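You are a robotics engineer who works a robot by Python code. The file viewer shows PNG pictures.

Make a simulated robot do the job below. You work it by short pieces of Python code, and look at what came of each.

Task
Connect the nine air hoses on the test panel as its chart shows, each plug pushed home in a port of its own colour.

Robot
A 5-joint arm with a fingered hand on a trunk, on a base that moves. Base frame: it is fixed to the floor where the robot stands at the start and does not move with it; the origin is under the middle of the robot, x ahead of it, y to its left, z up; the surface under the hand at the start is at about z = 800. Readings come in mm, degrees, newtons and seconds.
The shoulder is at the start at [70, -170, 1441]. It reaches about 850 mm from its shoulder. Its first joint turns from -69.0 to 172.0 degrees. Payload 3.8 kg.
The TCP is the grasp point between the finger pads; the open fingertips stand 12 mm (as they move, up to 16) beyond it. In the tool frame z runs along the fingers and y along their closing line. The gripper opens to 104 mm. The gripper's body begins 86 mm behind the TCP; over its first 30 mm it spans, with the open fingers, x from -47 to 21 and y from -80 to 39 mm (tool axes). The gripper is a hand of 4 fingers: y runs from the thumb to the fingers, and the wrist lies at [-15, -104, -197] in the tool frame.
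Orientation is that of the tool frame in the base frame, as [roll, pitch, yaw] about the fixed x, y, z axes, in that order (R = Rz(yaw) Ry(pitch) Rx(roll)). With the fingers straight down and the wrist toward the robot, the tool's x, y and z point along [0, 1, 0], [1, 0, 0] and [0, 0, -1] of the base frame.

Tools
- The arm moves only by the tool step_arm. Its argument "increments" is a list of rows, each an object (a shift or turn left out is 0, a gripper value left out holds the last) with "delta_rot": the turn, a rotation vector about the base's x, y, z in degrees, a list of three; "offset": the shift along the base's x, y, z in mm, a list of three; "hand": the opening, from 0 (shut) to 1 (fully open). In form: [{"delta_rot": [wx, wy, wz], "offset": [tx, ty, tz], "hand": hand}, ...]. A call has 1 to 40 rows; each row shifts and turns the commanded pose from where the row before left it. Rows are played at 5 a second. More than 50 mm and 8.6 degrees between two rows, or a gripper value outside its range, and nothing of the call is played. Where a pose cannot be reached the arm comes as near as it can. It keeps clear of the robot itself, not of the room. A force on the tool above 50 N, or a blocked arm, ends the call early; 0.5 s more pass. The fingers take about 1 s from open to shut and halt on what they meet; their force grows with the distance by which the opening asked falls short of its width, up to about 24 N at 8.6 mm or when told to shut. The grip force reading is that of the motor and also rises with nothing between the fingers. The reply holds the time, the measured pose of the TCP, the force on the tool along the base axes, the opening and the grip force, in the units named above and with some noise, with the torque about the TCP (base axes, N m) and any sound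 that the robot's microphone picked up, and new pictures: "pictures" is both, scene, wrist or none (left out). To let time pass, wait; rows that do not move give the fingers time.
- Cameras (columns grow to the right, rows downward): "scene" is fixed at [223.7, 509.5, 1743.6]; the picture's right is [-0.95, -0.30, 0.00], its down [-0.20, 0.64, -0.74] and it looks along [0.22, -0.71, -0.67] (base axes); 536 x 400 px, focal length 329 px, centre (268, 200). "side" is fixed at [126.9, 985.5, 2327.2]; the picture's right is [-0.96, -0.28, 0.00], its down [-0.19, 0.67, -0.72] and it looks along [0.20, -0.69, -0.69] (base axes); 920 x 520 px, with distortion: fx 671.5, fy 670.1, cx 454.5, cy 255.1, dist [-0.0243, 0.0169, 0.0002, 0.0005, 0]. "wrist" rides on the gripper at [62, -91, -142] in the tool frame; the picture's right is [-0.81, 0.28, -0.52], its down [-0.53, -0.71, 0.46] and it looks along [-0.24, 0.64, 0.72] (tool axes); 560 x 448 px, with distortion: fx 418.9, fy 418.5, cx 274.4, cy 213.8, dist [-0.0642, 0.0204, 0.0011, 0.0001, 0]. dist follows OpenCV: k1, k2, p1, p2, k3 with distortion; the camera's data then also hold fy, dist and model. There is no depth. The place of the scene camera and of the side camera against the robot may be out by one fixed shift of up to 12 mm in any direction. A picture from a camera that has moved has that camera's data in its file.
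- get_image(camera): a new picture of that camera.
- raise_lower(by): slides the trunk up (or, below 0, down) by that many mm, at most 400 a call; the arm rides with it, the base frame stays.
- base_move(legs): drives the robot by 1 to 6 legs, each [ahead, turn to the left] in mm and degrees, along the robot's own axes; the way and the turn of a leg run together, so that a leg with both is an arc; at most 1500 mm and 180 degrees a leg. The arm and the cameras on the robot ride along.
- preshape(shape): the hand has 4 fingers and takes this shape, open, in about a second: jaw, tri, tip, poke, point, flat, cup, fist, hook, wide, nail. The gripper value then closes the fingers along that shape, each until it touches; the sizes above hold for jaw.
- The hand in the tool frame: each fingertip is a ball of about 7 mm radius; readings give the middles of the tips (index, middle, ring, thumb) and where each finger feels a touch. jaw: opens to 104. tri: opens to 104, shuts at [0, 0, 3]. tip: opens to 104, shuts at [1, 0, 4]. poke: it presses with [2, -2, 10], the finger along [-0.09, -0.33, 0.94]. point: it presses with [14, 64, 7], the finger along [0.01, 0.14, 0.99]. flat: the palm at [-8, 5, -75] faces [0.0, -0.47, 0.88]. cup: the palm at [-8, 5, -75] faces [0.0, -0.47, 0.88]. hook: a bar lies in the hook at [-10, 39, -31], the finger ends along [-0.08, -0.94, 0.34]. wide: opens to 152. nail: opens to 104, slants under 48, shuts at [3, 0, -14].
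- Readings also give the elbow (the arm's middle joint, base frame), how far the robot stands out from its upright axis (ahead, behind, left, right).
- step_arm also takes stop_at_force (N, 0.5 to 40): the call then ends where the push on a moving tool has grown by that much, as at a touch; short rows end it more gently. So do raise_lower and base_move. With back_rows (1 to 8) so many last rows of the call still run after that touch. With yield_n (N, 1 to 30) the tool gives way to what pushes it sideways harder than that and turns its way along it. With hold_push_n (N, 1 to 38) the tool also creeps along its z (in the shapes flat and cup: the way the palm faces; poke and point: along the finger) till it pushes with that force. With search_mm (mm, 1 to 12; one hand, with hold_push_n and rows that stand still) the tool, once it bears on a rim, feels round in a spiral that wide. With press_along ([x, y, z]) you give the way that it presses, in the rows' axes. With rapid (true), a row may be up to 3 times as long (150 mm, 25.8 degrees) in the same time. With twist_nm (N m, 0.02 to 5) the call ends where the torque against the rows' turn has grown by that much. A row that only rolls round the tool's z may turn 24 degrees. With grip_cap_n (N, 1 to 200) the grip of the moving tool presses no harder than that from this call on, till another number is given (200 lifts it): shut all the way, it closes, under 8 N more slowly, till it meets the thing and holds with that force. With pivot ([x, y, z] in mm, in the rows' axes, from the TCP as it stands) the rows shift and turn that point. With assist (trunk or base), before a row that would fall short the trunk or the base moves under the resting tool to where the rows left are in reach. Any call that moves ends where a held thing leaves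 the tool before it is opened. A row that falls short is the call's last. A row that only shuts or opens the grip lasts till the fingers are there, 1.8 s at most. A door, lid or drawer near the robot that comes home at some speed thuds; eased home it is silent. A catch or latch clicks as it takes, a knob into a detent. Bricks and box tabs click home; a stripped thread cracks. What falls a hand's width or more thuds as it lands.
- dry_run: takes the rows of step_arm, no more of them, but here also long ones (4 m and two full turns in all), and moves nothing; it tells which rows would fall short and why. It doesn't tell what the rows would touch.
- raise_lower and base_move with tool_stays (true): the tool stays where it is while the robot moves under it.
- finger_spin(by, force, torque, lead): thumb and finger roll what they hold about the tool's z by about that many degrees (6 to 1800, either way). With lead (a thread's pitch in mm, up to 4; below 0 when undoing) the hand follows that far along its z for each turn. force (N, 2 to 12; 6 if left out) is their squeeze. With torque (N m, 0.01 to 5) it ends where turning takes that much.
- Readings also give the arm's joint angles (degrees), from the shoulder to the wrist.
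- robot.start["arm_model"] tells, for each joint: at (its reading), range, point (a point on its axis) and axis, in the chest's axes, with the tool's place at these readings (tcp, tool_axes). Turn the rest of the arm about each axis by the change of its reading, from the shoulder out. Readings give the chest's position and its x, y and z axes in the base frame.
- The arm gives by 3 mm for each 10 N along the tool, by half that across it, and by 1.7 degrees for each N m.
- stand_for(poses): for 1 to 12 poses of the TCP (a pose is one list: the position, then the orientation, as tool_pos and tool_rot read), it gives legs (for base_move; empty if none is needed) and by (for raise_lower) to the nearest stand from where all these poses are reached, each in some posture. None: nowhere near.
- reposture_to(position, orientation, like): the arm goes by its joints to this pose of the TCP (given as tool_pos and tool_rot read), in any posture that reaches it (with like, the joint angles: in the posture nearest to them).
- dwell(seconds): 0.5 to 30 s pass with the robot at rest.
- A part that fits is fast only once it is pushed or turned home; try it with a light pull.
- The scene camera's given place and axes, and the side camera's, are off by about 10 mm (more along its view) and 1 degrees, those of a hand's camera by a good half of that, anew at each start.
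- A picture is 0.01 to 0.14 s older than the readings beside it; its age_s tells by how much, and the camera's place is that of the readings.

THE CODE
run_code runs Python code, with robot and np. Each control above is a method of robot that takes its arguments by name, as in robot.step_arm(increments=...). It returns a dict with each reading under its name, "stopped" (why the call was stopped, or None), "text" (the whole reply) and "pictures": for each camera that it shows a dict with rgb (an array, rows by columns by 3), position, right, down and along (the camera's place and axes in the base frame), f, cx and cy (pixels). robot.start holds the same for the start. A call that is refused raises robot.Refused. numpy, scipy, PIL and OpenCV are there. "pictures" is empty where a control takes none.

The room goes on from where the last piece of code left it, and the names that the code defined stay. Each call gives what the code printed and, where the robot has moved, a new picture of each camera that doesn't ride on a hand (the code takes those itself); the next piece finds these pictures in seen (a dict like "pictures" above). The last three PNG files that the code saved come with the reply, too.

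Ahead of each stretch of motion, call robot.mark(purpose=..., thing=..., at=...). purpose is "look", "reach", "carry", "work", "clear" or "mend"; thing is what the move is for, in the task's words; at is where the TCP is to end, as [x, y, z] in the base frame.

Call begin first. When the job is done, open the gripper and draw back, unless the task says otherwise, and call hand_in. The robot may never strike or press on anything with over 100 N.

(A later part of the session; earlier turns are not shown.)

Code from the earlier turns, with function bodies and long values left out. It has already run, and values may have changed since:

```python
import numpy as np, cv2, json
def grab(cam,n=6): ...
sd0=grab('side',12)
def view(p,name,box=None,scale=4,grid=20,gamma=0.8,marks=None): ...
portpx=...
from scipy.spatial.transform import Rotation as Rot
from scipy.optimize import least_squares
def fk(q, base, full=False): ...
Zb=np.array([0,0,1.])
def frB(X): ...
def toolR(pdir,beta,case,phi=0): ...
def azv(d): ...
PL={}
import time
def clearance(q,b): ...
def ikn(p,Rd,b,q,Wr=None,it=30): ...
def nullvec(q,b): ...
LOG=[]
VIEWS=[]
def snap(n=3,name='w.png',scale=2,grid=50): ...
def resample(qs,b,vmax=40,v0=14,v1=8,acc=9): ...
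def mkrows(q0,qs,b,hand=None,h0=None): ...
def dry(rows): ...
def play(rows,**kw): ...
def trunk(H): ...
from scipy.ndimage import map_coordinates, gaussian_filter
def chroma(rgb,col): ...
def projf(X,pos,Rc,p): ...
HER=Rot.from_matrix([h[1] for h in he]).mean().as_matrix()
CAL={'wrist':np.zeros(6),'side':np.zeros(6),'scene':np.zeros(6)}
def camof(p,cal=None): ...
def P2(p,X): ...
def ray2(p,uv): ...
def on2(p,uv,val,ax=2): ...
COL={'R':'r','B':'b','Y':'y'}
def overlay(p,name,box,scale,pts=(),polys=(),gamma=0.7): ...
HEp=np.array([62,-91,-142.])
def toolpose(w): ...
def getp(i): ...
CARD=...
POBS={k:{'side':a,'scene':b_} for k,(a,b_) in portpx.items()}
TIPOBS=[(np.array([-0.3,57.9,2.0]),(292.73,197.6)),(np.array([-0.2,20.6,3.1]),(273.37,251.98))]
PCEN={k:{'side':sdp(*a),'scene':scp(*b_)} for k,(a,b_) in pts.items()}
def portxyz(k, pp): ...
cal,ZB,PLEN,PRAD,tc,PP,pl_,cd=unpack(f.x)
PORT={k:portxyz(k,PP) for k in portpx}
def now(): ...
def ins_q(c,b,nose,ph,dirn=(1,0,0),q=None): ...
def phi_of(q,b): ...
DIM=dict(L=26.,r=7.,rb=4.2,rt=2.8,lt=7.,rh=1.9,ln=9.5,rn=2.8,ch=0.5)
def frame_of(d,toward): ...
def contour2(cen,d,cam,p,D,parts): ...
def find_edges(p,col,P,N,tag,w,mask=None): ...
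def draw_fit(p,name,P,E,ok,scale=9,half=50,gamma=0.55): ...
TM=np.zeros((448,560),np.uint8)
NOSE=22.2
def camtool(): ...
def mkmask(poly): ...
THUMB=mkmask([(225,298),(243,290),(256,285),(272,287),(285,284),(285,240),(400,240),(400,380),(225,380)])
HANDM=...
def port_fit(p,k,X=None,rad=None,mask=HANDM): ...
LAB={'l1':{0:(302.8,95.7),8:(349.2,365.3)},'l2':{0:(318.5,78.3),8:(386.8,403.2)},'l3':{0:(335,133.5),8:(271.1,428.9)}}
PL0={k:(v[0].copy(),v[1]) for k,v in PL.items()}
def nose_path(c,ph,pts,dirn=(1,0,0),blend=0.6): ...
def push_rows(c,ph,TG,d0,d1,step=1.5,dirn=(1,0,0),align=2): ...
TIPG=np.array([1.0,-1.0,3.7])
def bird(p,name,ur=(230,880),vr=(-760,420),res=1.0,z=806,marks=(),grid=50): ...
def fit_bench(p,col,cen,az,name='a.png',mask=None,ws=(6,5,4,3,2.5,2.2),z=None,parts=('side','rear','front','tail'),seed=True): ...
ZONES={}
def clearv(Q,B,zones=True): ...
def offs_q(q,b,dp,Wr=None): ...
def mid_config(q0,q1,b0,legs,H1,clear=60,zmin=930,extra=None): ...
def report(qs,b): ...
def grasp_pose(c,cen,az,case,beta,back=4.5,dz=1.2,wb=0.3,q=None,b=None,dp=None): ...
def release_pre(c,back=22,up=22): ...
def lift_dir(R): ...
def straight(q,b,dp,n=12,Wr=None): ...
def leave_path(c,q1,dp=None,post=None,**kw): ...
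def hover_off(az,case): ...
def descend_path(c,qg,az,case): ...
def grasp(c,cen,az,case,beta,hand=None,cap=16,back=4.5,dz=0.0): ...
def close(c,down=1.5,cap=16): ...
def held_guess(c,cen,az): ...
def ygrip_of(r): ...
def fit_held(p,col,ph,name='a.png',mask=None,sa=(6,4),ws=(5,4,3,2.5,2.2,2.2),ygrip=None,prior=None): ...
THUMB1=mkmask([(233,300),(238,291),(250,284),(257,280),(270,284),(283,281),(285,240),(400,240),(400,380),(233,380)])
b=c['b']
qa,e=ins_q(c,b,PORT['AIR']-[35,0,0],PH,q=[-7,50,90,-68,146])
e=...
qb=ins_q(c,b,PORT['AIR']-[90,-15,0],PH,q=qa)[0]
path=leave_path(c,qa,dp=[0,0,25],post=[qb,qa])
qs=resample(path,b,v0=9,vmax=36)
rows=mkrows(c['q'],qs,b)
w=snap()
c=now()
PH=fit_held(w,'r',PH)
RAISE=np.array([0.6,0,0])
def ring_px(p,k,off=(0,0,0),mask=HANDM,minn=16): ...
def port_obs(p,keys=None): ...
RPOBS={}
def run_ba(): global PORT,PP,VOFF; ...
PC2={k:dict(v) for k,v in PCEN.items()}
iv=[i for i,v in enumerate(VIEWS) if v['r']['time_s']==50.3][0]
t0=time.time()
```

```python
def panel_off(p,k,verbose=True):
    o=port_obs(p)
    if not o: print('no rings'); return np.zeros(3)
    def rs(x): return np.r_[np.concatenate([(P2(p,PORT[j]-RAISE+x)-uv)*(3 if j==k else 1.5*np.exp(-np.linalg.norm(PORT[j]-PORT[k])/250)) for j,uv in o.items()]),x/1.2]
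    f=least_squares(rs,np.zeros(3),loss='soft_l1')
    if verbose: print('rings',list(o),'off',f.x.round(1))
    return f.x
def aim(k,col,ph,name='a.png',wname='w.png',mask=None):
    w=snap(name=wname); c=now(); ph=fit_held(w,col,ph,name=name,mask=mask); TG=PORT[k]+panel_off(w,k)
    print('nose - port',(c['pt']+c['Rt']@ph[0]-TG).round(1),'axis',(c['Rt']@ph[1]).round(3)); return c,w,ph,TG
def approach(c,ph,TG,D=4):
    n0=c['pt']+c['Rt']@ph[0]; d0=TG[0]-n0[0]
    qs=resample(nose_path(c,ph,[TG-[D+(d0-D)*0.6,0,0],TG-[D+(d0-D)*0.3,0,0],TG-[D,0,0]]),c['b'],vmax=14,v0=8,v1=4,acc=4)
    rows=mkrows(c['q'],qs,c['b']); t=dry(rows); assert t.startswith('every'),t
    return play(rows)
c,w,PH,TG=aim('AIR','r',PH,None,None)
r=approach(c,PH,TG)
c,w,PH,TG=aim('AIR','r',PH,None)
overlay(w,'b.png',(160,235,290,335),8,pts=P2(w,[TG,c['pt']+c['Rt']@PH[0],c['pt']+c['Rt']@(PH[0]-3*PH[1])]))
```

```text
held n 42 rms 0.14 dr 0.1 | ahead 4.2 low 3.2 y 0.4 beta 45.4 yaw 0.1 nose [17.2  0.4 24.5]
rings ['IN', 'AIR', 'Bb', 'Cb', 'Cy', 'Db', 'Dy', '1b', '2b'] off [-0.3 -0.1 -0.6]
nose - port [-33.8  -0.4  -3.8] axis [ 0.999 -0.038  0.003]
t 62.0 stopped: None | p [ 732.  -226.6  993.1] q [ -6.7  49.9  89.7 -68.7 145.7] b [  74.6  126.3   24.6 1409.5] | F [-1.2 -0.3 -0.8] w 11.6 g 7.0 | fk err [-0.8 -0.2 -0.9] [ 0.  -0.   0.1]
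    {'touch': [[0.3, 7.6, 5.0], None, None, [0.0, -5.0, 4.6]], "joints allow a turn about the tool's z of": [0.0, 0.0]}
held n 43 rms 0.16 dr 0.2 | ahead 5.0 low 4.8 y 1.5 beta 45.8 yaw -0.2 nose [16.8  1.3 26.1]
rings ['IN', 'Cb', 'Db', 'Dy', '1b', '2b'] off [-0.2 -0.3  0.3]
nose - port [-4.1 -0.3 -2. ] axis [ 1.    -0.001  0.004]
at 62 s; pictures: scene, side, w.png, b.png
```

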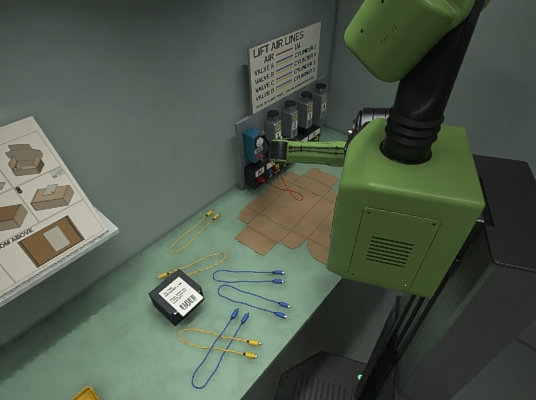

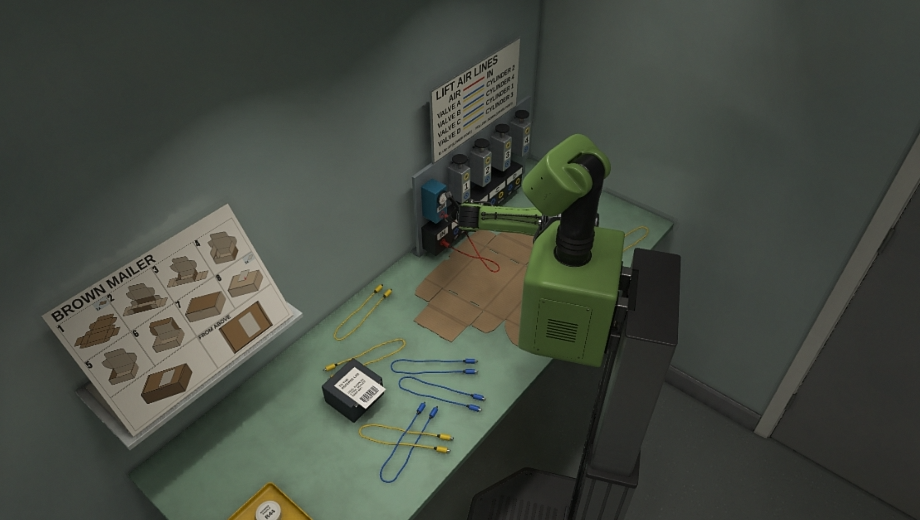

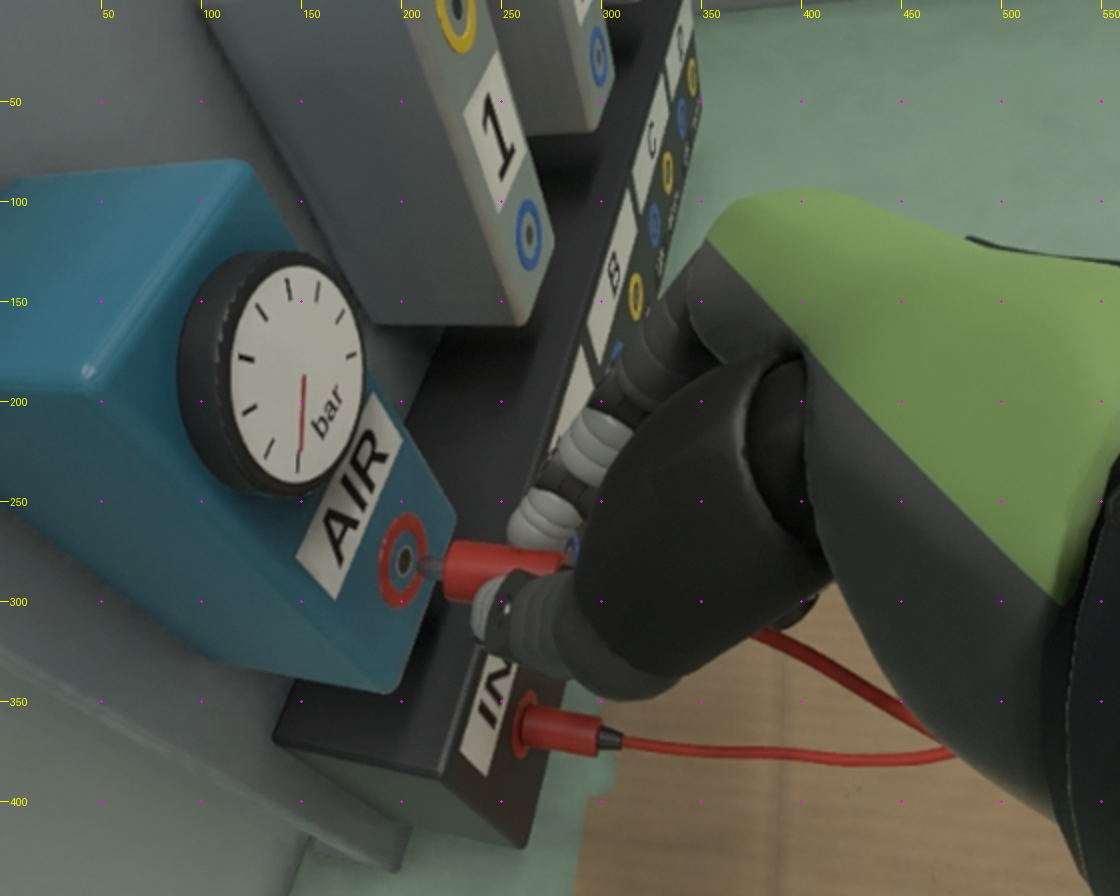

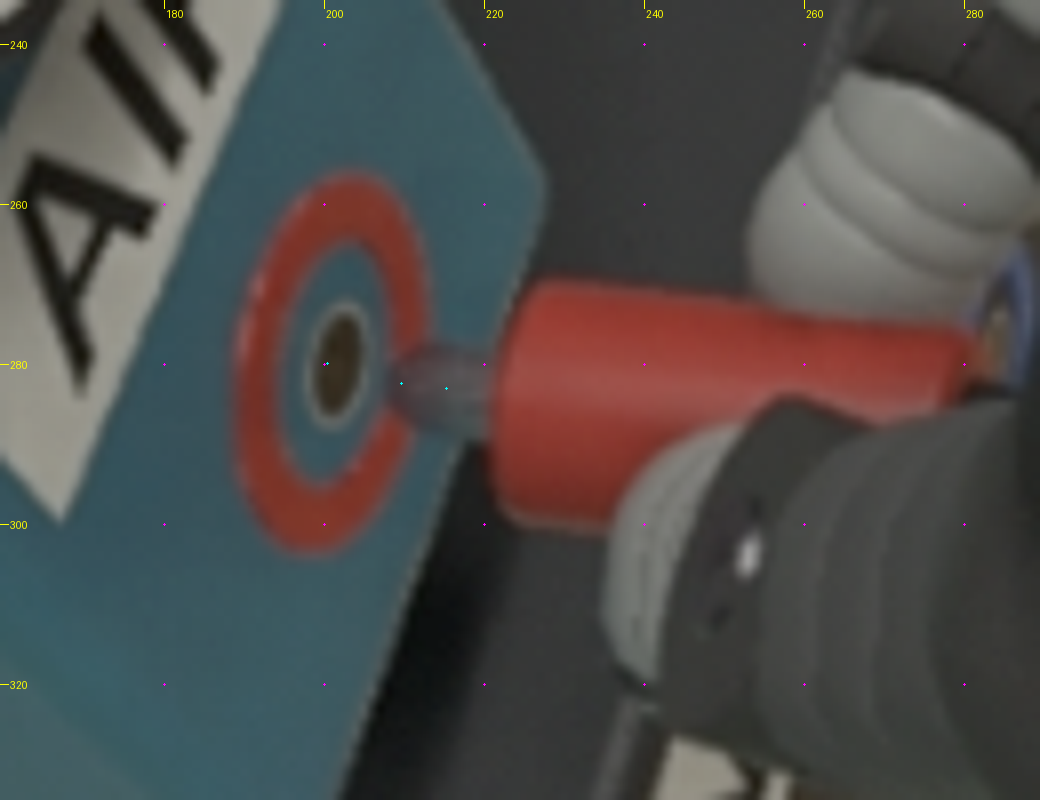

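```python
def ygrip_avg():
    v=[]
    for r_ in LOG[::-1]:
        if r_['grasp_force']<3: break
        v.append(ygrip_of(r_))
    return float(np.mean(v[:5])) if v else ygrip_of(LOG[-1])
_fh=fit_held
def fit_held(p,col,ph,name='a.png',mask=None,**kw):
    kw.setdefault('ygrip',ygrip_avg()); return _fh(p,col,ph,name=name,mask=mask,**kw)
PH=fit_held(w,'r',PH,name=None,ygrip=0.6); print((c['pt']+c['Rt']@PH[0]-TG).round(1))
rows,qs=push_rows(c,PH,TG,-3,8,step=1.6); print(dry(rows),len(rows))
robot.mark(purpose='work',thing='red plug pushed home in port AIR',at=list(frB(TG-[18,0,0])))
r=play(rows,stop_at_force=8); c,w,PH,TG=aim('AIR','r',PH,None,None)
view(w,'b.png',(170,235,300,335),8,grid=20,gamma=0.7)
```

```text
held n 42 rms 0.14 dr 0.1 | ahead 4.3 low 3.6 y 0.6 beta 46.1 yaw -0.2 nose [17.3  0.5 24.6]
[-4.8  0.3 -0.6]
every row is in reach 8
t 64.5 stopped: stopped in row 8: the force on the tool changed by as much as was asked; the commanded pose now lies on the row's line, as far along as the tool got | p [ 740.1 -226.3  994.2] q [ -4.4  49.1  87.8 -68.6 143.3] b [  74.6  126.1   24.7 1409.5] | F [0.2 0.8 0.1] w 9.9 g 15.5 | fk err [-1.2  0.3 -0.5] [-0. -0.  0.]
    {"joints allow a turn about the tool's z of": [0.0, 0.0], 'stopped in row 8': "the force on the tool changed by as much as was asked; the commanded pose now lies on the row's line, as far along as the tool got"}
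held n 12 rms 0.53 dr 0.0 | ahead 4.0 low 3.5 y 0.8 beta 46.1 yaw -0.6 nose [17.2  0.5 24.4]
rings ['Cb', 'Cy', 'Dy', '1b', '2b'] off [0.4 0.1 0.1]
nose - port [3.6 0.8 0.1] axis [1.    0.008 0.003]
at 65 s; pictures: scene, side, b.png
```

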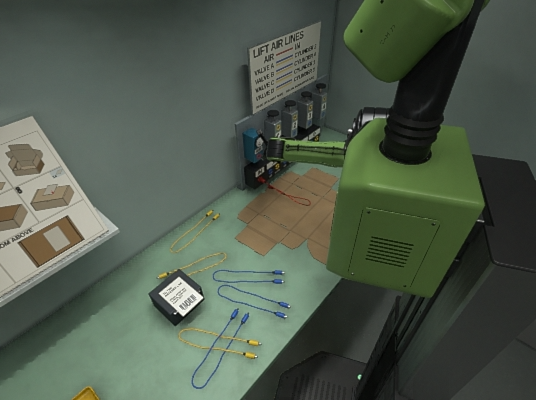

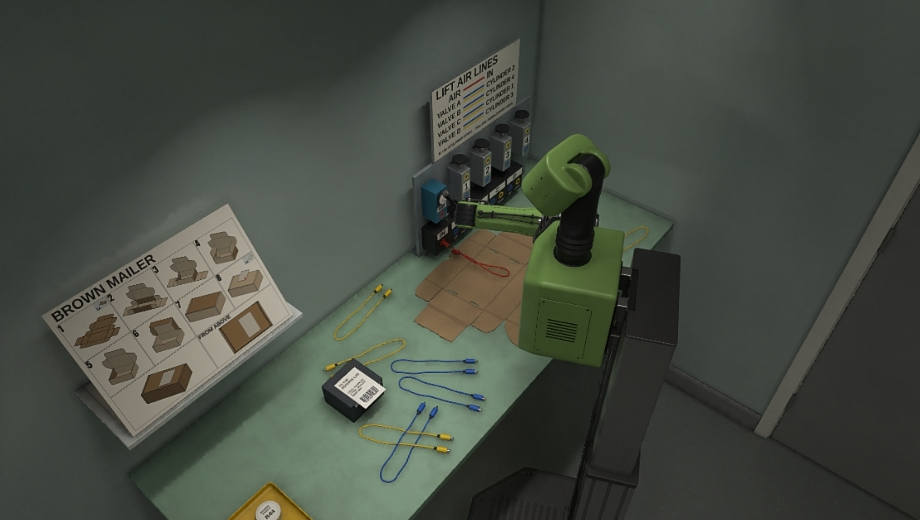

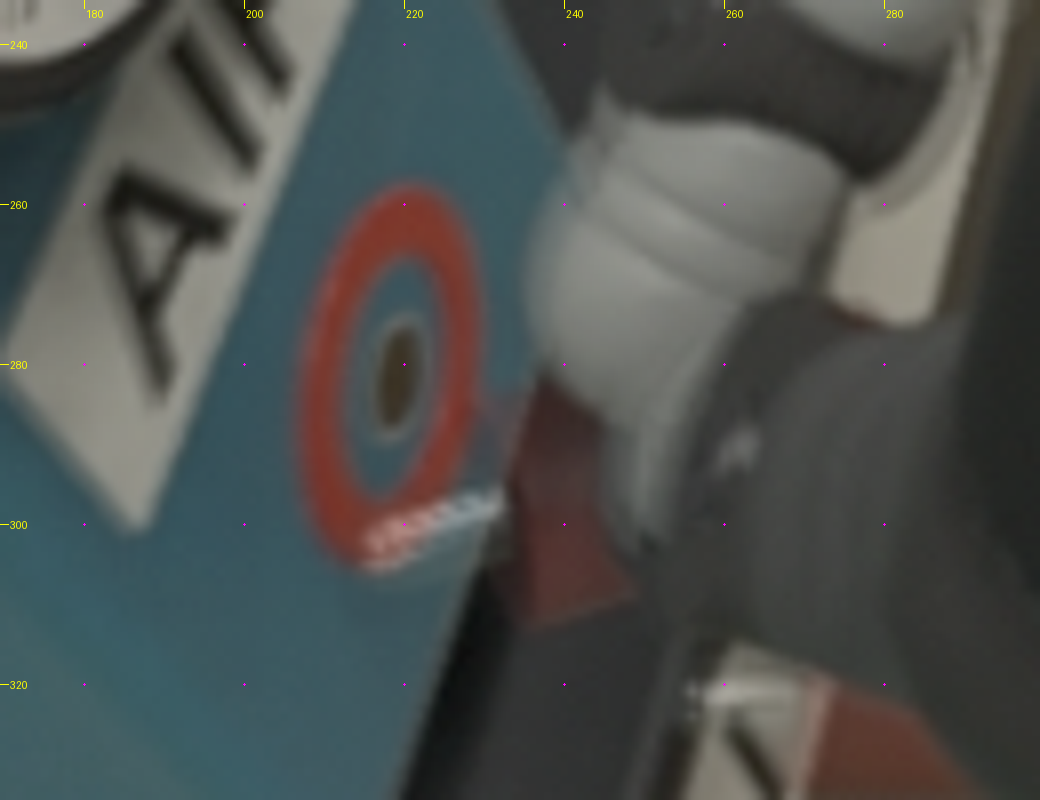

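```python
print(r['fingertips'])
sd=grab('side',8); sc=grab('scene',8); w=snap()
view(sd,'a.png',(420,215,530,300),10,grid=10); view(sc,'b.png',(240,160,330,230),11,grid=10)
```

```text
[[8.9, 3.3, 0.4], [-9.4, -1.8, -59.5], [-25.3, -5.0, -66.1], [-0.2, -4.3, 0.6]]
at 65 s; pictures: w.png, a.png, b.png
```

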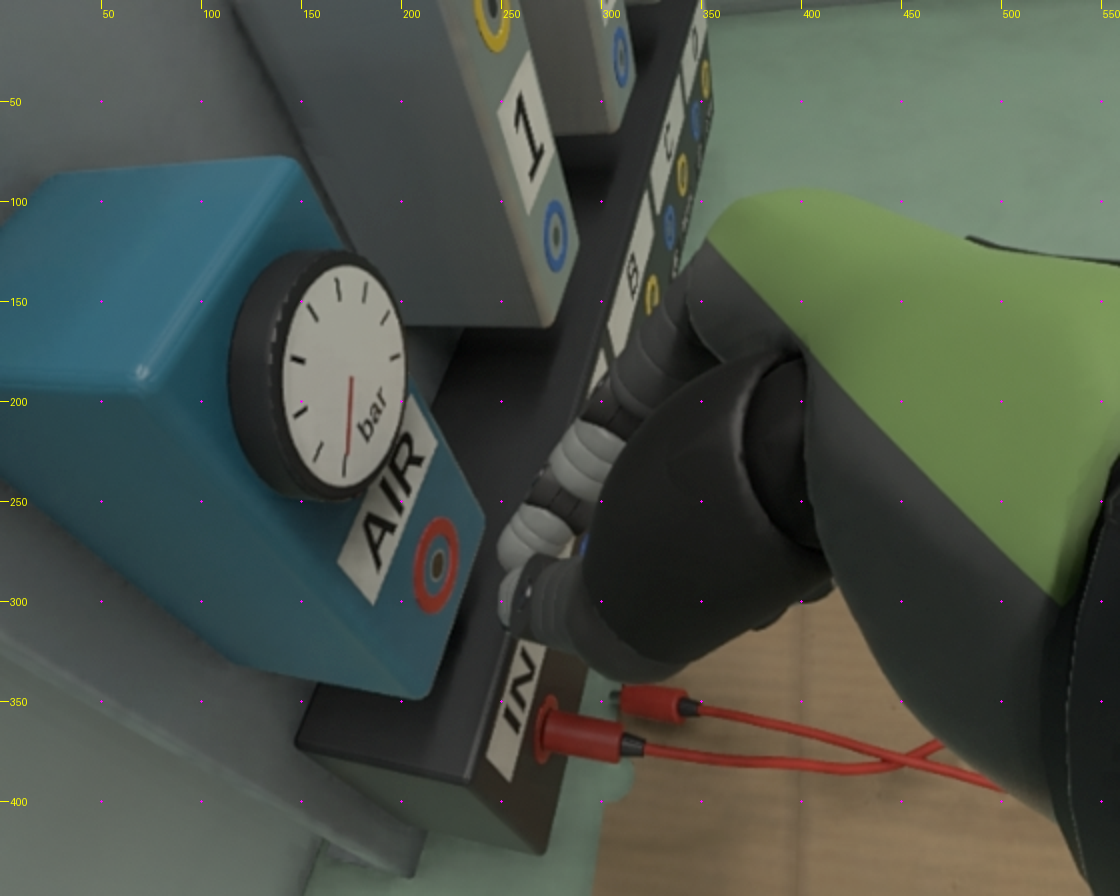

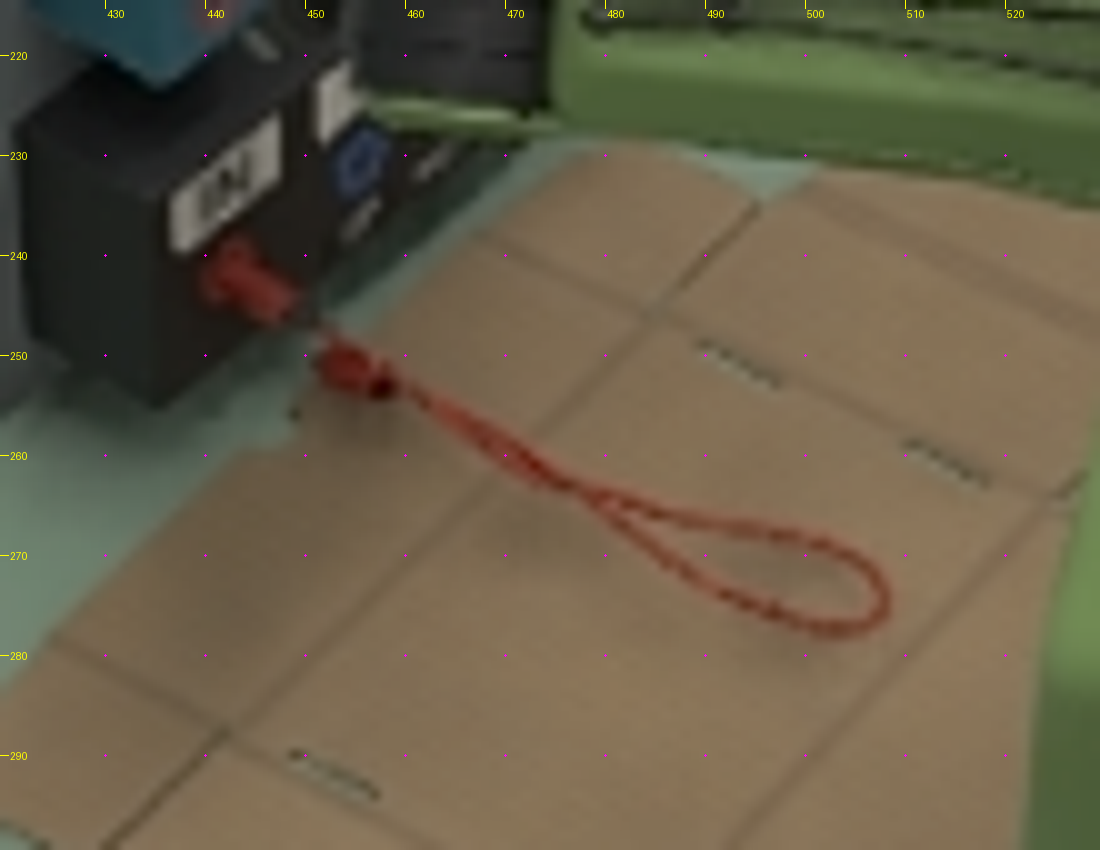

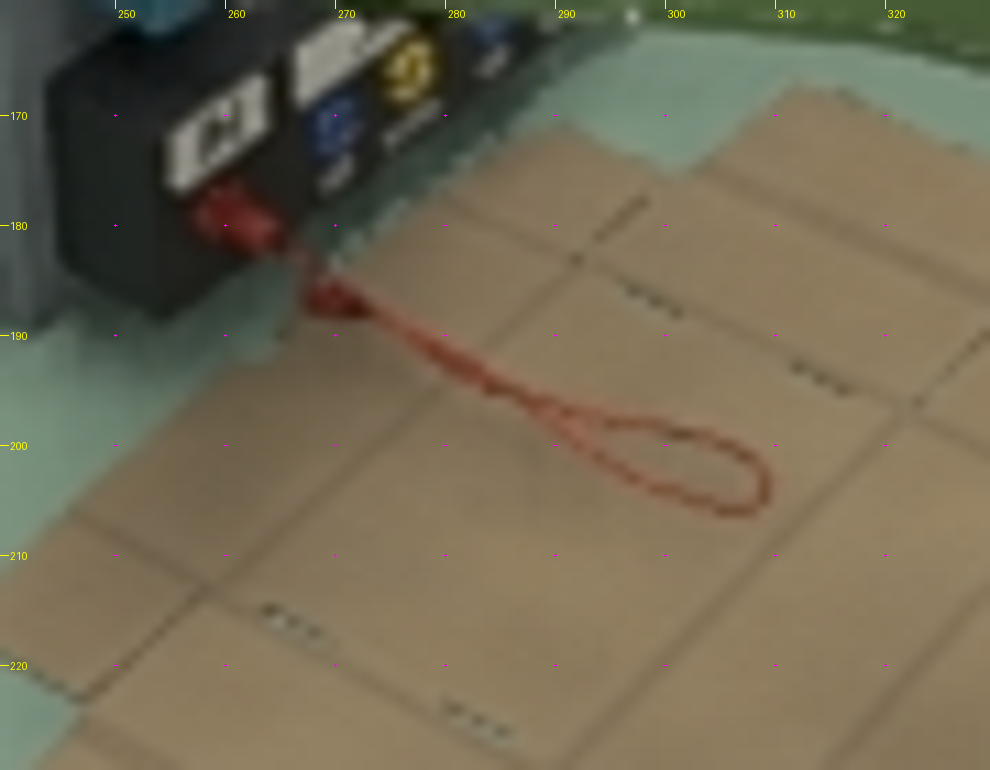

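```python
g=on2(w,(326,351.5),809); t=on2(w,(305,347),809); e=on2(w,(347,354),809); az=np.degrees(np.arctan2(*(t-e)[1::-1])); print(g,t,e,az, on2(sd,(453.7,251.5),809))
def tri2(obs):
    A=np.zeros((3,3)); b=np.zeros(3)
    for p,uv in obs:
        o,d=ray2(p,uv); d=d[0]; M=np.eye(3)-np.outer(d,d); A+=M; b+=M@o
    X=np.linalg.solve(A,b); return X,[np.round(P2(p,X)-np.array(uv),1) for p,uv in obs]
print(tri2([(w,(326,351.5)),(sd,(453.7,251.5))]),tri2([(w,(344,353.5)),(sd,(457.7,253.2))]),tri2([(w,(448,380)),(sd,(477,263.7))]))
PL['Rb']=fit_bench(w,'r',g,az,seed=False)
print('loop end',on2(sd,(508,274),805))
print('manifold corners',on2(w,(271,427),767.5,0),on2(w,(235,390),767.5,0))
bird(sd,'b.png',ur=(450,850),vr=(-520,-100),res=0.45,marks=[PL['Rb']])
```

```text
[ 743.186 -264.174  809.   ] [ 761.535 -264.986  809.   ] [ 725.688 -265.015  809.   ] 0.0465400785182136 [ 750.494 -264.334  809.   ]
(array([ 743.176, -259.408,  817.629]), [array([-2.3,  1.9]), array([ 0.7, -0.1])]) (array([ 727.933, -260.476,  818.31 ]), [array([-1.6,  1.4]), array([ 0.5, -0.1])]) (array([ 647.337, -254.8  ,  823.133]), [array([ 1.6, -2. ]), array([-0.5,  0.2])])
bench fit [ 744.9 -265.2    0.5   -0.5] n 80 rms 0.58
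loop end [ 552.112 -297.363  805.   ]
manifold corners [ 767.5   -194.161  833.493] [ 767.5   -195.254  923.532]
at 65 s; pictures: a.png, b.png
```

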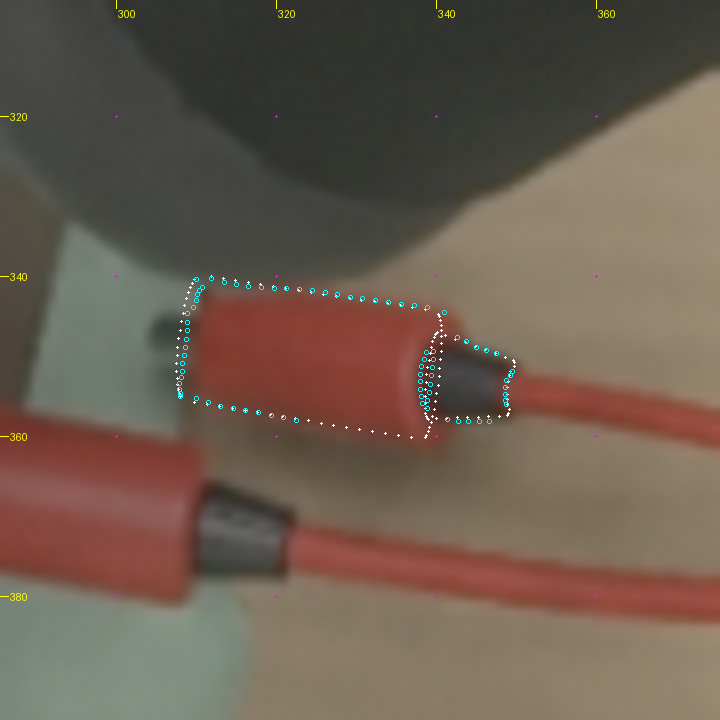

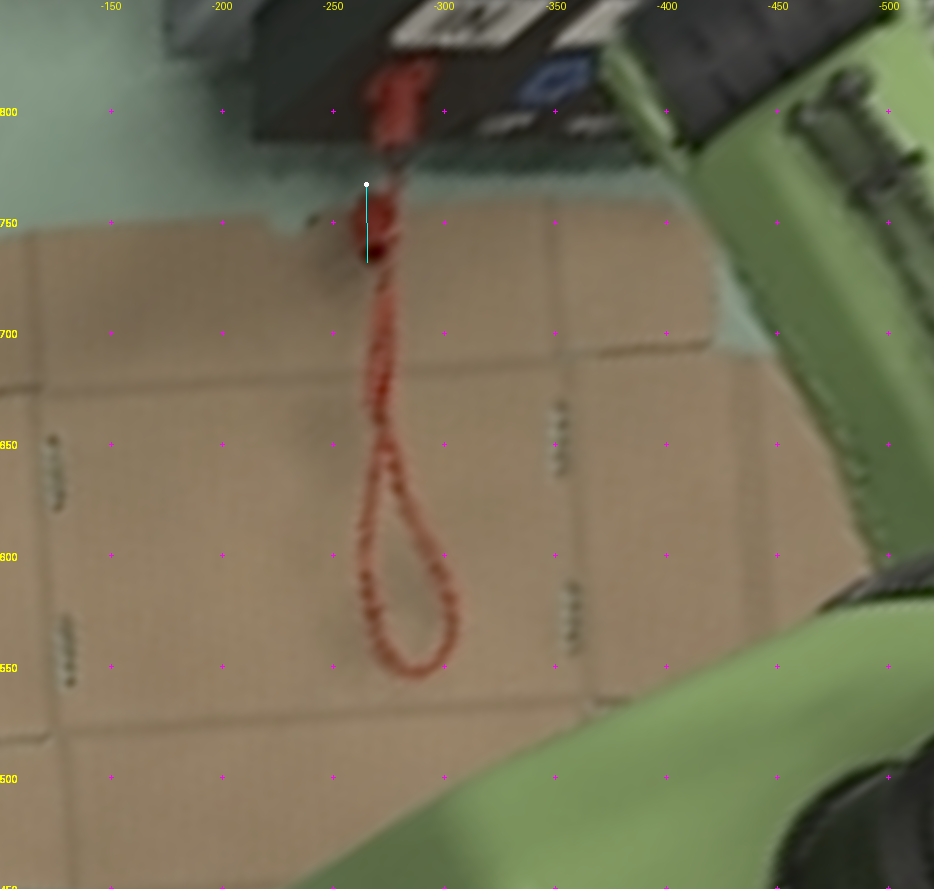

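```python
def dirv(az,el): return azv(az)*np.cos(np.radians(el))+Zb*np.sin(np.radians(el))
def fit_free(ps,col,cen,az,el=0,name='a.png',masks=None,ws=(5,4,3,2.5,2.2,2.2),floor=None,sel=8,parts=('side','rear','front','tail')):
    """5-dof fit in one or more views; floor = height of the surface its lower rim rests on"""
    x=np.array([*cen,az,el,-0.1]); masks=masks or [None]*len(ps); x0=x.copy()
    mod=lambda x,p: contour2(x[:3],dirv(x[3],x[4]),camof(p),p,dict(DIM,r=DIM['r']+x[5]),parts)
    for wv in ws:
        ob=[find_edges(p,col,*mod(x,p),wv,m) for p,m in zip(ps,masks)]
        def rs(x):
            o=[]
            for p,(E,ok) in zip(ps,ob): P,N,_=mod(x,p); o.append(((E-P)*N).sum(1)[ok])
            e=np.radians(x[4]); low=x[2]-7*np.cos(e)-13*abs(np.sin(e))
            return np.r_[np.concatenate(o),(x[3]-az)/20,(x[4]-el)/sel,(x[5]+0.1)/0.15,(low-floor)/0.3 if floor else (x[2]-x0[2])/10]
        f=least_squares(rs,x,loss='soft_l1',f_scale=0.4); x=f.x
    if name: draw_fit(ps[-1],name,mod(x,ps[-1])[0],*ob[-1],half=45,scale=8)
    print('free fit',x.round(1),'n',[o[1].sum() for o in ob],'rms',f.fun.std().round(2)); return x[:3],x[3],x[4]
cen,az,el=fit_free([w],'r',[744,-262,813],0,-15,floor=801.5,sel=20)
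def grasp_pose(c,cen,az,case,beta,back=4.5,dz=0.0,wb=0.3,q=None,b=None,dp=None,el=0,wphi=1.0):
    d=dirv(az,el); y=np.cross(azv(az),Zb); up=np.cross(y,d); Wr=np.array([d*wphi,y*wb,up*0.8]); Rd=toolR(d,beta,case); q=c['q'] if q is None else q; b=c['b'] if b is None else b; dp=c['dp'] if dp is None else dp
    tip=np.array(cen)-back*d+up*dz; R=Rd
    for i in range(3):
        q,e,er=ikn(tip-R@TIPG-dp,c['dR'].T@Rd,b,q,Wr); R=c['dR']@fk(q,b)[1]
    pt=R.T@d
    return q,dict(e=round(float(e),2),beta=round(float(np.degrees(np.arctan2(abs(pt[0]),pt[2]))),1),phi=round(float(np.degrees(np.arcsin(R[2,1]))),1),yaw=round(float(np.degrees(np.arcsin(pt[1]))),1))
TIPG=np.array([0.6,-0.3,3.6]); c=now()
for H in(1409,1340,1280,1220,1160):
    b=np.r_[c['b'][:3],H]; qg,info=grasp_pose(c,cen,az,1,42,el=el,b=b,wphi=0.5); cl=clearance(qg,b); print(H,qg.round(),info,round(cl['hand']),cl['hw'],round(cl['arm']),round(cl['self']))
```

```text
Traceback (most recent call last):
  File "code66", line 17, in <module>
    cen,az,el=fit_free([w],'r',[744,-262,813],0,-15,floor=801.5,sel=20)
              ~~~~~~~~^^^^^^^^^^^^^^^^^^^^^^^^^^^^^^^^^^^^^^^^^^^^^^^^^
  File "code66", line 14, in fit_free
    f=least_squares(rs,x,loss='soft_l1',f_scale=0.4); x=f.x
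  File "code66", line 11, in rs
    for p,(E,ok) in zip(ps,ob): P,N,_=mod(x,p); o.append(((E-P)*N).sum(1)[ok])
                                                           ~^~
ValueError: operands could not be broadcast together with shapes (122,2) (99,2)
at 65 s; pictures: none, as the robot has not moved
```

```python
def contour3(cen,d,campos,D,parts,fl=None):
    v=campos-cen; e1,e2=frame_of(d,v); ax=v@d; rr=v@e1; out=[];tag=[]
    def circ(s,r,angs,t):
        a=np.radians(angs)[:,None]; n=np.cos(a)*e1+np.sin(a)*e2; out.append(np.stack([cen+s*d+r*n,-np.sin(a)*e1+np.cos(a)*e2,n],1)); tag.extend([t]*len(a))
    def side(s0,r0,s1,r1,n_,t):
        k=(r1-r0)/(s1-s0); rc=r0+k*(ax-s0); a=np.arccos(np.clip(rc/rr,-1,1)); f=np.linspace(0,1,n_)[:,None]
        for sg in(-1,1):
            n=np.cos(a)*e1+sg*np.sin(a)*e2; out.append(np.stack([cen+(s0+f*(s1-s0))*d+(r0+f*(r1-r0))*n,d+k*n+0*f,n+0*f],1)); tag.extend([t]*n_)
    h=D['L']/2; rear,front=fl if fl is not None else (ax<-h,ax>h)
    if 'side' in parts: side(-h+1.5,D['r'],h-1.5,D['r'],18,'side')
    if 'rear' in parts: circ(-h+D['ch']/2,D['r']-D['ch']/3,np.r_[100:261:8] if rear else np.r_[-75:76:8],'rear')
    if 'front' in parts: circ(h-D['ch']/2,D['r']-D['ch']/3,np.r_[100:261:8] if front else np.r_[-75:76:8],'front')
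    if 'tail' in parts:
        if rear: circ(-h,D['rb'],np.r_[-90:91:10],'tbase'); circ(-h-D['lt'],D['rh'],np.r_[-60:61:20],'junc')
        side(-h-0.8,D['rb']-0.8*(D['rb']-D['rt'])/D['lt'],-h-D['lt']+0.8,D['rt']+0.8*(D['rb']-D['rt'])/D['lt'],7,'tside')
        circ(-h-D['lt'],D['rt'],np.r_[100:131:15,230:261:15] if rear else np.r_[-60:61:15],'tend')
    return np.concatenate(out),np.array(tag)
def flags(cen,d,cam): ax=(cam[0]-cen)@d; return (ax<-13,ax>13)
def contour2(cen,d,cam,p,D,parts,fl=None):
    o,tag=contour3(cen,d,cam[0],D,parts,fl); n=len(o); U=projf(np.r_[o[:,0],o[:,0]+0.05*o[:,1],o[:,0]+0.05*o[:,2]],cam[0],cam[1],p); P=U[:n]; T=U[n:2*n]-P; O=U[2*n:]-P
    N=np.c_[-T[:,1],T[:,0]]; N/=np.linalg.norm(N,axis=1)[:,None]+1e-12; N*=np.sign((N*O).sum(1)+1e-12)[:,None]; return P,N,tag
def robloss(k):
    return lambda z:np.where(np.arange(len(z))<len(z)-k,np.array([2*(np.sqrt(1+z)-1),(1+z)**-.5,-.5*(1+z)**-1.5]),np.array([z,1+0*z,0*z]))
def fit_free(ps,col,cen,az,el=0,name='a.png',masks=None,ws=(5,4,3,2.5,2.2,2.2),floor=None,sel=8,sz=10,parts=('side','rear','front','tail')):
    x=np.array([*cen,az,el,-0.1],float); masks=masks or [None]*len(ps); x0=x.copy(); cams=[camof(p) for p in ps]
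    for wv in ws:
        fl=[flags(x[:3],dirv(x[3],x[4]),cm) for cm in cams]
        mod=lambda x,i: contour2(x[:3],dirv(x[3],x[4]),cams[i],ps[i],dict(DIM,r=DIM['r']+x[5]),parts,fl[i])
        ob=[find_edges(p,col,*mod(x,i),wv,masks[i]) for i,p in enumerate(ps)]
        def rs(x):
            o=[]
            for i,(E,ok) in enumerate(ob): P,N,_=mod(x,i); o.append(((E-P)*N).sum(1)[ok])
            e=np.radians(x[4]); low=x[2]-7*np.cos(e)-13*abs(np.sin(e))
            return np.r_[np.concatenate(o),(x[3]-az)/20,(x[4]-el)/sel,(x[5]+0.1)/0.15,(low-floor)/0.2 if floor else (x[2]-x0[2])/sz]
        f=least_squares(rs,x,loss=robloss(4),f_scale=0.4); x=f.x
    if name: draw_fit(ps[-1],name,mod(x,len(ps)-1)[0],*ob[-1],half=45,scale=8)
    print('free fit',x.round(1),'n',[int(o[1].sum()) for o in ob],'rms',f.fun[:-4].std().round(2)); return x[:3],x[3],x[4]
cen,az,el=fit_free([w],'r',[744,-262,813],0,-15,floor=801.5,sel=20)
def grasp_pose(c,cen,az,case,beta,back=4.5,dz=0.0,wb=0.3,q=None,b=None,dp=None,el=0,wphi=1.0):
    d=dirv(az,el); y=np.cross(azv(az),Zb); up=np.cross(y,d); Wr=np.array([d*wphi,y*wb,up*0.8]); Rd=toolR(d,beta,case); q=c['q'] if q is None else q; b=c['b'] if b is None else b; dp=c['dp'] if dp is None else dp
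    tip=np.array(cen)-back*d+up*dz; R=Rd
    for i in range(3):
        q,e,er=ikn(tip-R@TIPG-dp,c['dR'].T@Rd,b,q,Wr); R=c['dR']@fk(q,b)[1]
    pt=R.T@d
    return q,dict(e=round(float(e),2),beta=round(float(np.degrees(np.arctan2(abs(pt[0]),pt[2]))),1),phi=round(float(np.degrees(np.arcsin(R[2,1]))),1),yaw=round(float(np.degrees(np.arcsin(pt[1]))),1))
TIPG=np.array([0.6,-0.3,3.6]); c=now()
for H in(1409,1340,1280,1220,1160):
    b=np.r_[c['b'][:3],H]; qg,info=grasp_pose(c,cen,az,1,42,el=el,b=b,wphi=0.5); cl=clearance(qg,b); print(H,qg.round(),info,round(cl['hand']),cl['hw'],round(cl['arm']),round(cl['self']))
```

```text
free fit [ 742.5 -264.1  811.9   -5.3  -16.6   -0.2] n [94] rms 0.23
1409 [ 27.  35.  24. -46. 115.] {'e': 10.46, 'beta': 52.7, 'phi': -11.1, 'yaw': 1.7} 0 ('gauge', 12) 100 216
1340 [ 12.  40.  56. -63. 124.] {'e': 0.0, 'beta': 47.0, 'phi': -5.9, 'yaw': 1.2} 17 ('gauge', 12) 118 220
1280 [  6.  44.  71. -73. 127.] {'e': 0.0, 'beta': 44.0, 'phi': -2.0, 'yaw': 0.5} 31 ('bench', 0) 129 237
1220 [  2.  49.  83. -81. 131.] {'e': 0.0, 'beta': 40.1, 'phi': 1.6, 'yaw': -0.5} 32 ('bench', 0) 127 257
1160 [ -0.  55.  92. -87. 135.] {'e': 0.0, 'beta': 35.7, 'phi': 5.1, 'yaw': -1.9} 31 ('bench', 5) 100 278
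at 65 s; pictures: a.png
```

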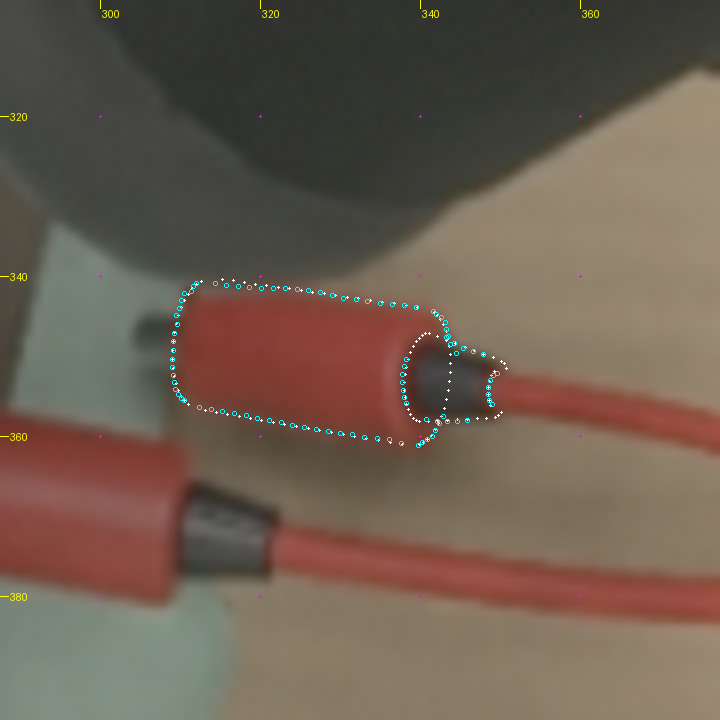

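```python
b1=np.r_[c['b'][:3],1262]; qg,info=grasp_pose(c,cen,az,1,42,el=el,b=b1,wphi=0.5); print(info)
qh=offs_q(qg,b1,[-36,-3,42])
qs=resample(leave_path(c,qh,dp=[-15,0,0],clear=30),c['b'],v0=10); report(qs,c['b'])
rows=mkrows(c['q'],qs,c['b'],0.26); t=dry(rows); print(t); assert t.startswith('every')
Bs=np.array([np.r_[c['b'][:3],h] for h in np.linspace(1409,1262,8)]); print(clearv(np.tile(qh,(8,1)),Bs,False)[0].round())
robot.mark(purpose='mend',thing='fallen plug of the red air hose',at=list(frB(cen)))
r=play(rows); w1=snap(name=None); r=trunk(1262); w=snap(); c=now()
cen,az,el=fit_free([w],'r',cen,az,el,floor=801.6,masks=[HANDM])
```

```text
{'e': 0.0, 'beta': 42.9, 'phi': -0.9, 'yaw': 0.2}
rows 7 env [10 19 22 25 31 36 38] self 259.0
  path [[734, -227, 995], [720, -228, 995], [715, -238, 997], [711, -249, 1000], [705, -258, 1003], [701, -263, 1006], [700, -266, 1007]] [ 700. -266. 1007.]
every row is in reach
[38. 46. 48. 48. 48. 48. 48. 36.]
t 66.9 stopped: None | p [ 699.7 -264.8 1005.3] q [ -4.6  51.4  90.5 -86.  136. ] b [  74.6  126.3   24.6 1409.5] | F [-0.2 -0.5  0.1] w 25.6 g 0.0 | fk err [-0.2  0.6 -1.4] [0.1 0.1 0. ]
    {"joints allow a turn about the tool's z of": [0.0, 0.0]}
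t 69.2 stopped: None | p [ 700.  -265.3  859.7] q [ -4.5  51.4  90.5 -86.  136. ] b [  73.3  127.5   24.6 1262.1] | F [-0.1 -0.4  0.2] w 25.6 g 0.1 | fk err [ 0.7 -1.3 -0.2] [0.  0.1 0. ]
free fit [ 743.6 -263.4  812.3   -7.3  -18.    -0.2] n [59] rms 0.27
at 69 s; pictures: scene, side, w.png, a.png
```

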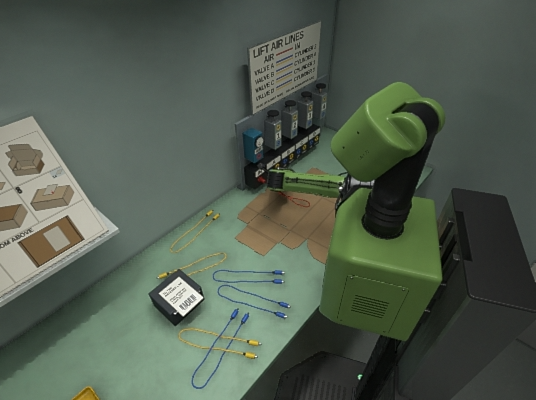

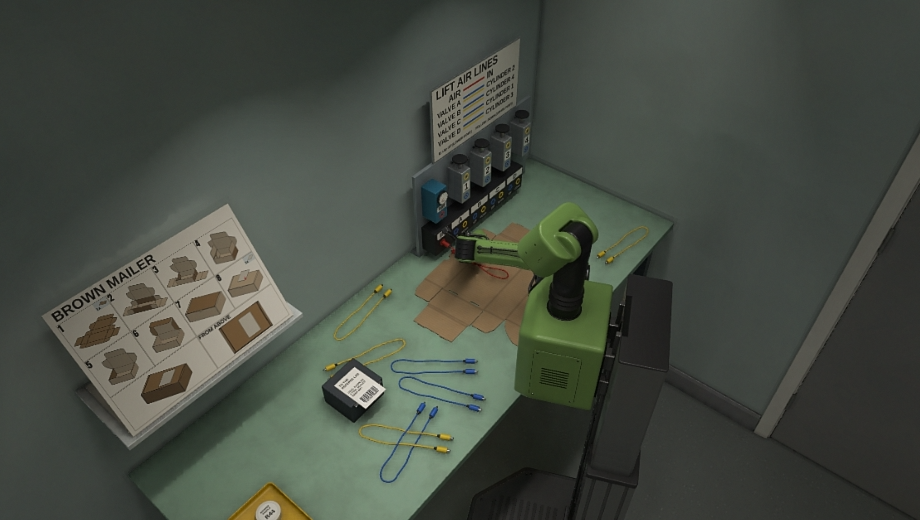

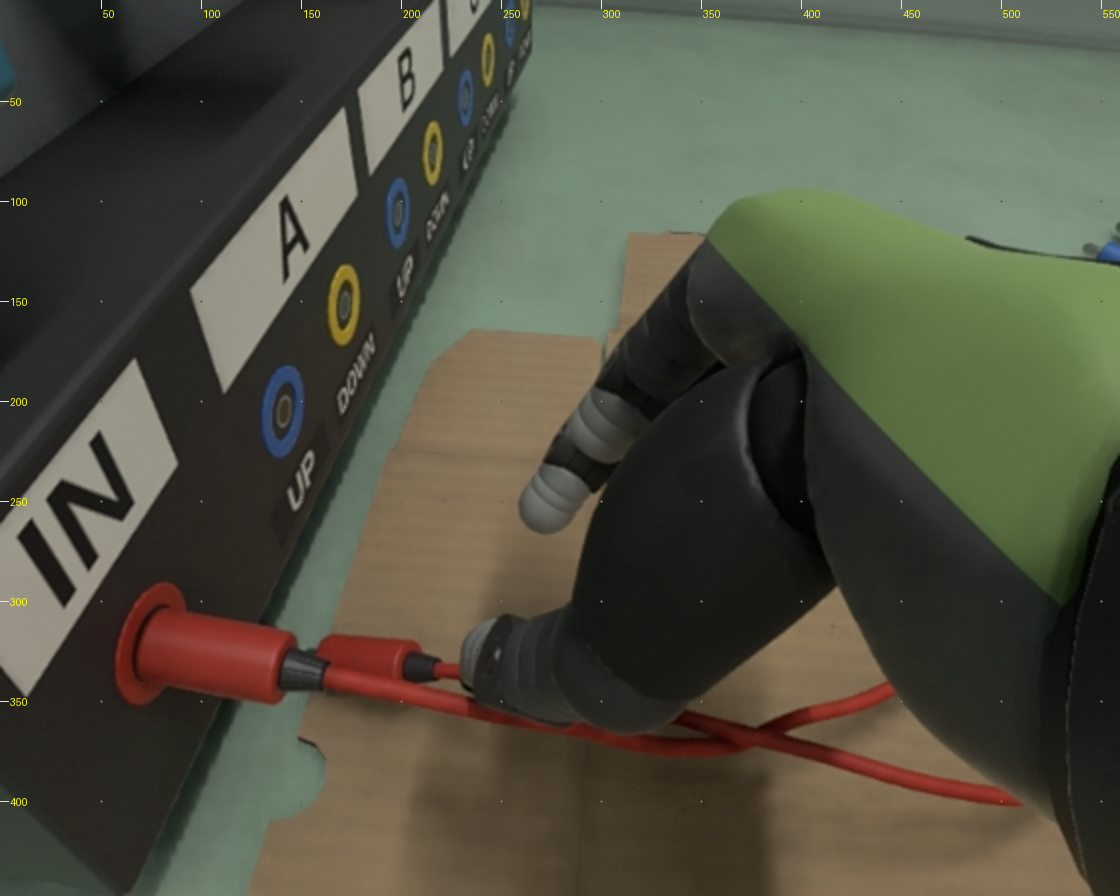

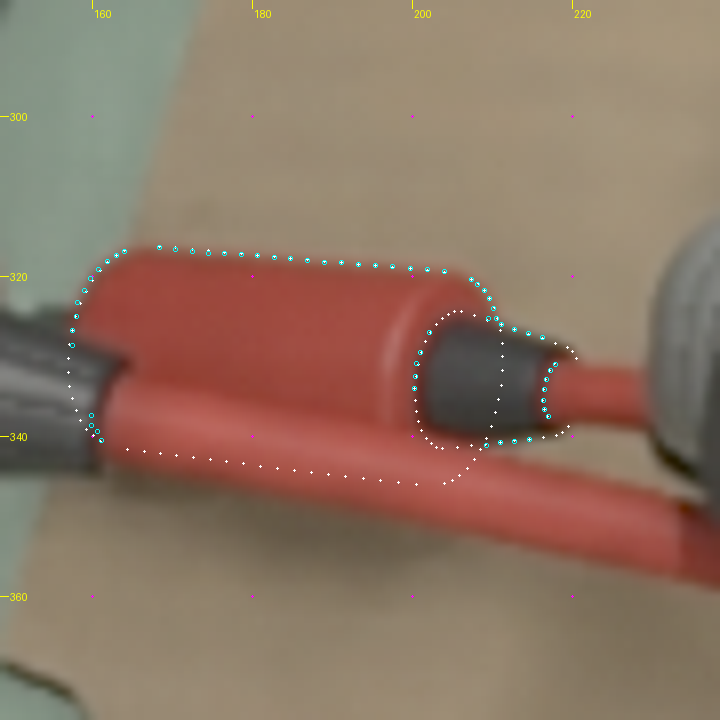

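```python
def descend(c,cen,az,case,beta,el=0,hand=None,back=4.5,dz=0.0,wphi=1.0,F=4):
    qg,info=grasp_pose(c,cen,az,case,beta,back=back,dz=dz,el=el,wphi=wphi); print(info)
    assert info['e']<0.5 and abs(info['phi'])<5 and abs(info['yaw'])<5
    qs=resample(descend_path(c,qg,az,case),c['b'],vmax=18,v0=10,v1=3,acc=4)
    rows=mkrows(c['q'],qs,c['b'],hand); t=dry(rows); assert t.startswith('every'),t
    r=play(rows,stop_at_force=F); w=snap(name=None); c=now(); return c,w
def tips_vs(c,cen,az,el=0):
    d=dirv(az,el); lat=np.cross(Zb,azv(az)); t=c['pt']+c['Rt']@TIPG-cen; print('tips against plug: along %.1f side %.1f up %.1f'%(t@d,t@lat,t@np.cross(d,lat)))
c,w=descend(c,cen,az,1,43,el=el,wphi=0.5,back=4)
cen,az,el=fit_free([w],'r',cen,az,el,floor=801.6,masks=[TM>0],parts=('side','rear','front')); tips_vs(c,cen,az,el); view(w,'w.png',None,2,grid=50)
```

```text
{'e': 0.0, 'beta': 43.9, 'phi': -1.0, 'yaw': 0.3}
t 71.3 stopped: stopped in row 5: the force on the tool changed by as much as was asked; the commanded pose now lies on the row's line, as far along as the tool got | p [ 724.7 -259.9  840.5] q [  4.8  46.9  80.3 -83.9 128.3] b [  73.1  127.3   24.6 1262.1] | F [-4.4  0.1  0. ] w 25.4 g 0.0 | fk err [ 0.8 -0.3 -0.7] [ 0.2  0.1 -0. ]
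    {"joints allow a turn about the tool's z of": [0.0, 0.0], 'stopped in row 5': "the force on the tool changed by as much as was asked; the commanded pose now lies on the row's line, as far along as the tool got"}
free fit [ 750.2 -259.6  812.1  -15.4  -17.2   -0.1] n [10] rms 0.31
tips against plug: along -28.8 side -7.6 up 16.9
at 71 s; pictures: scene, side, a.png, w.png
```

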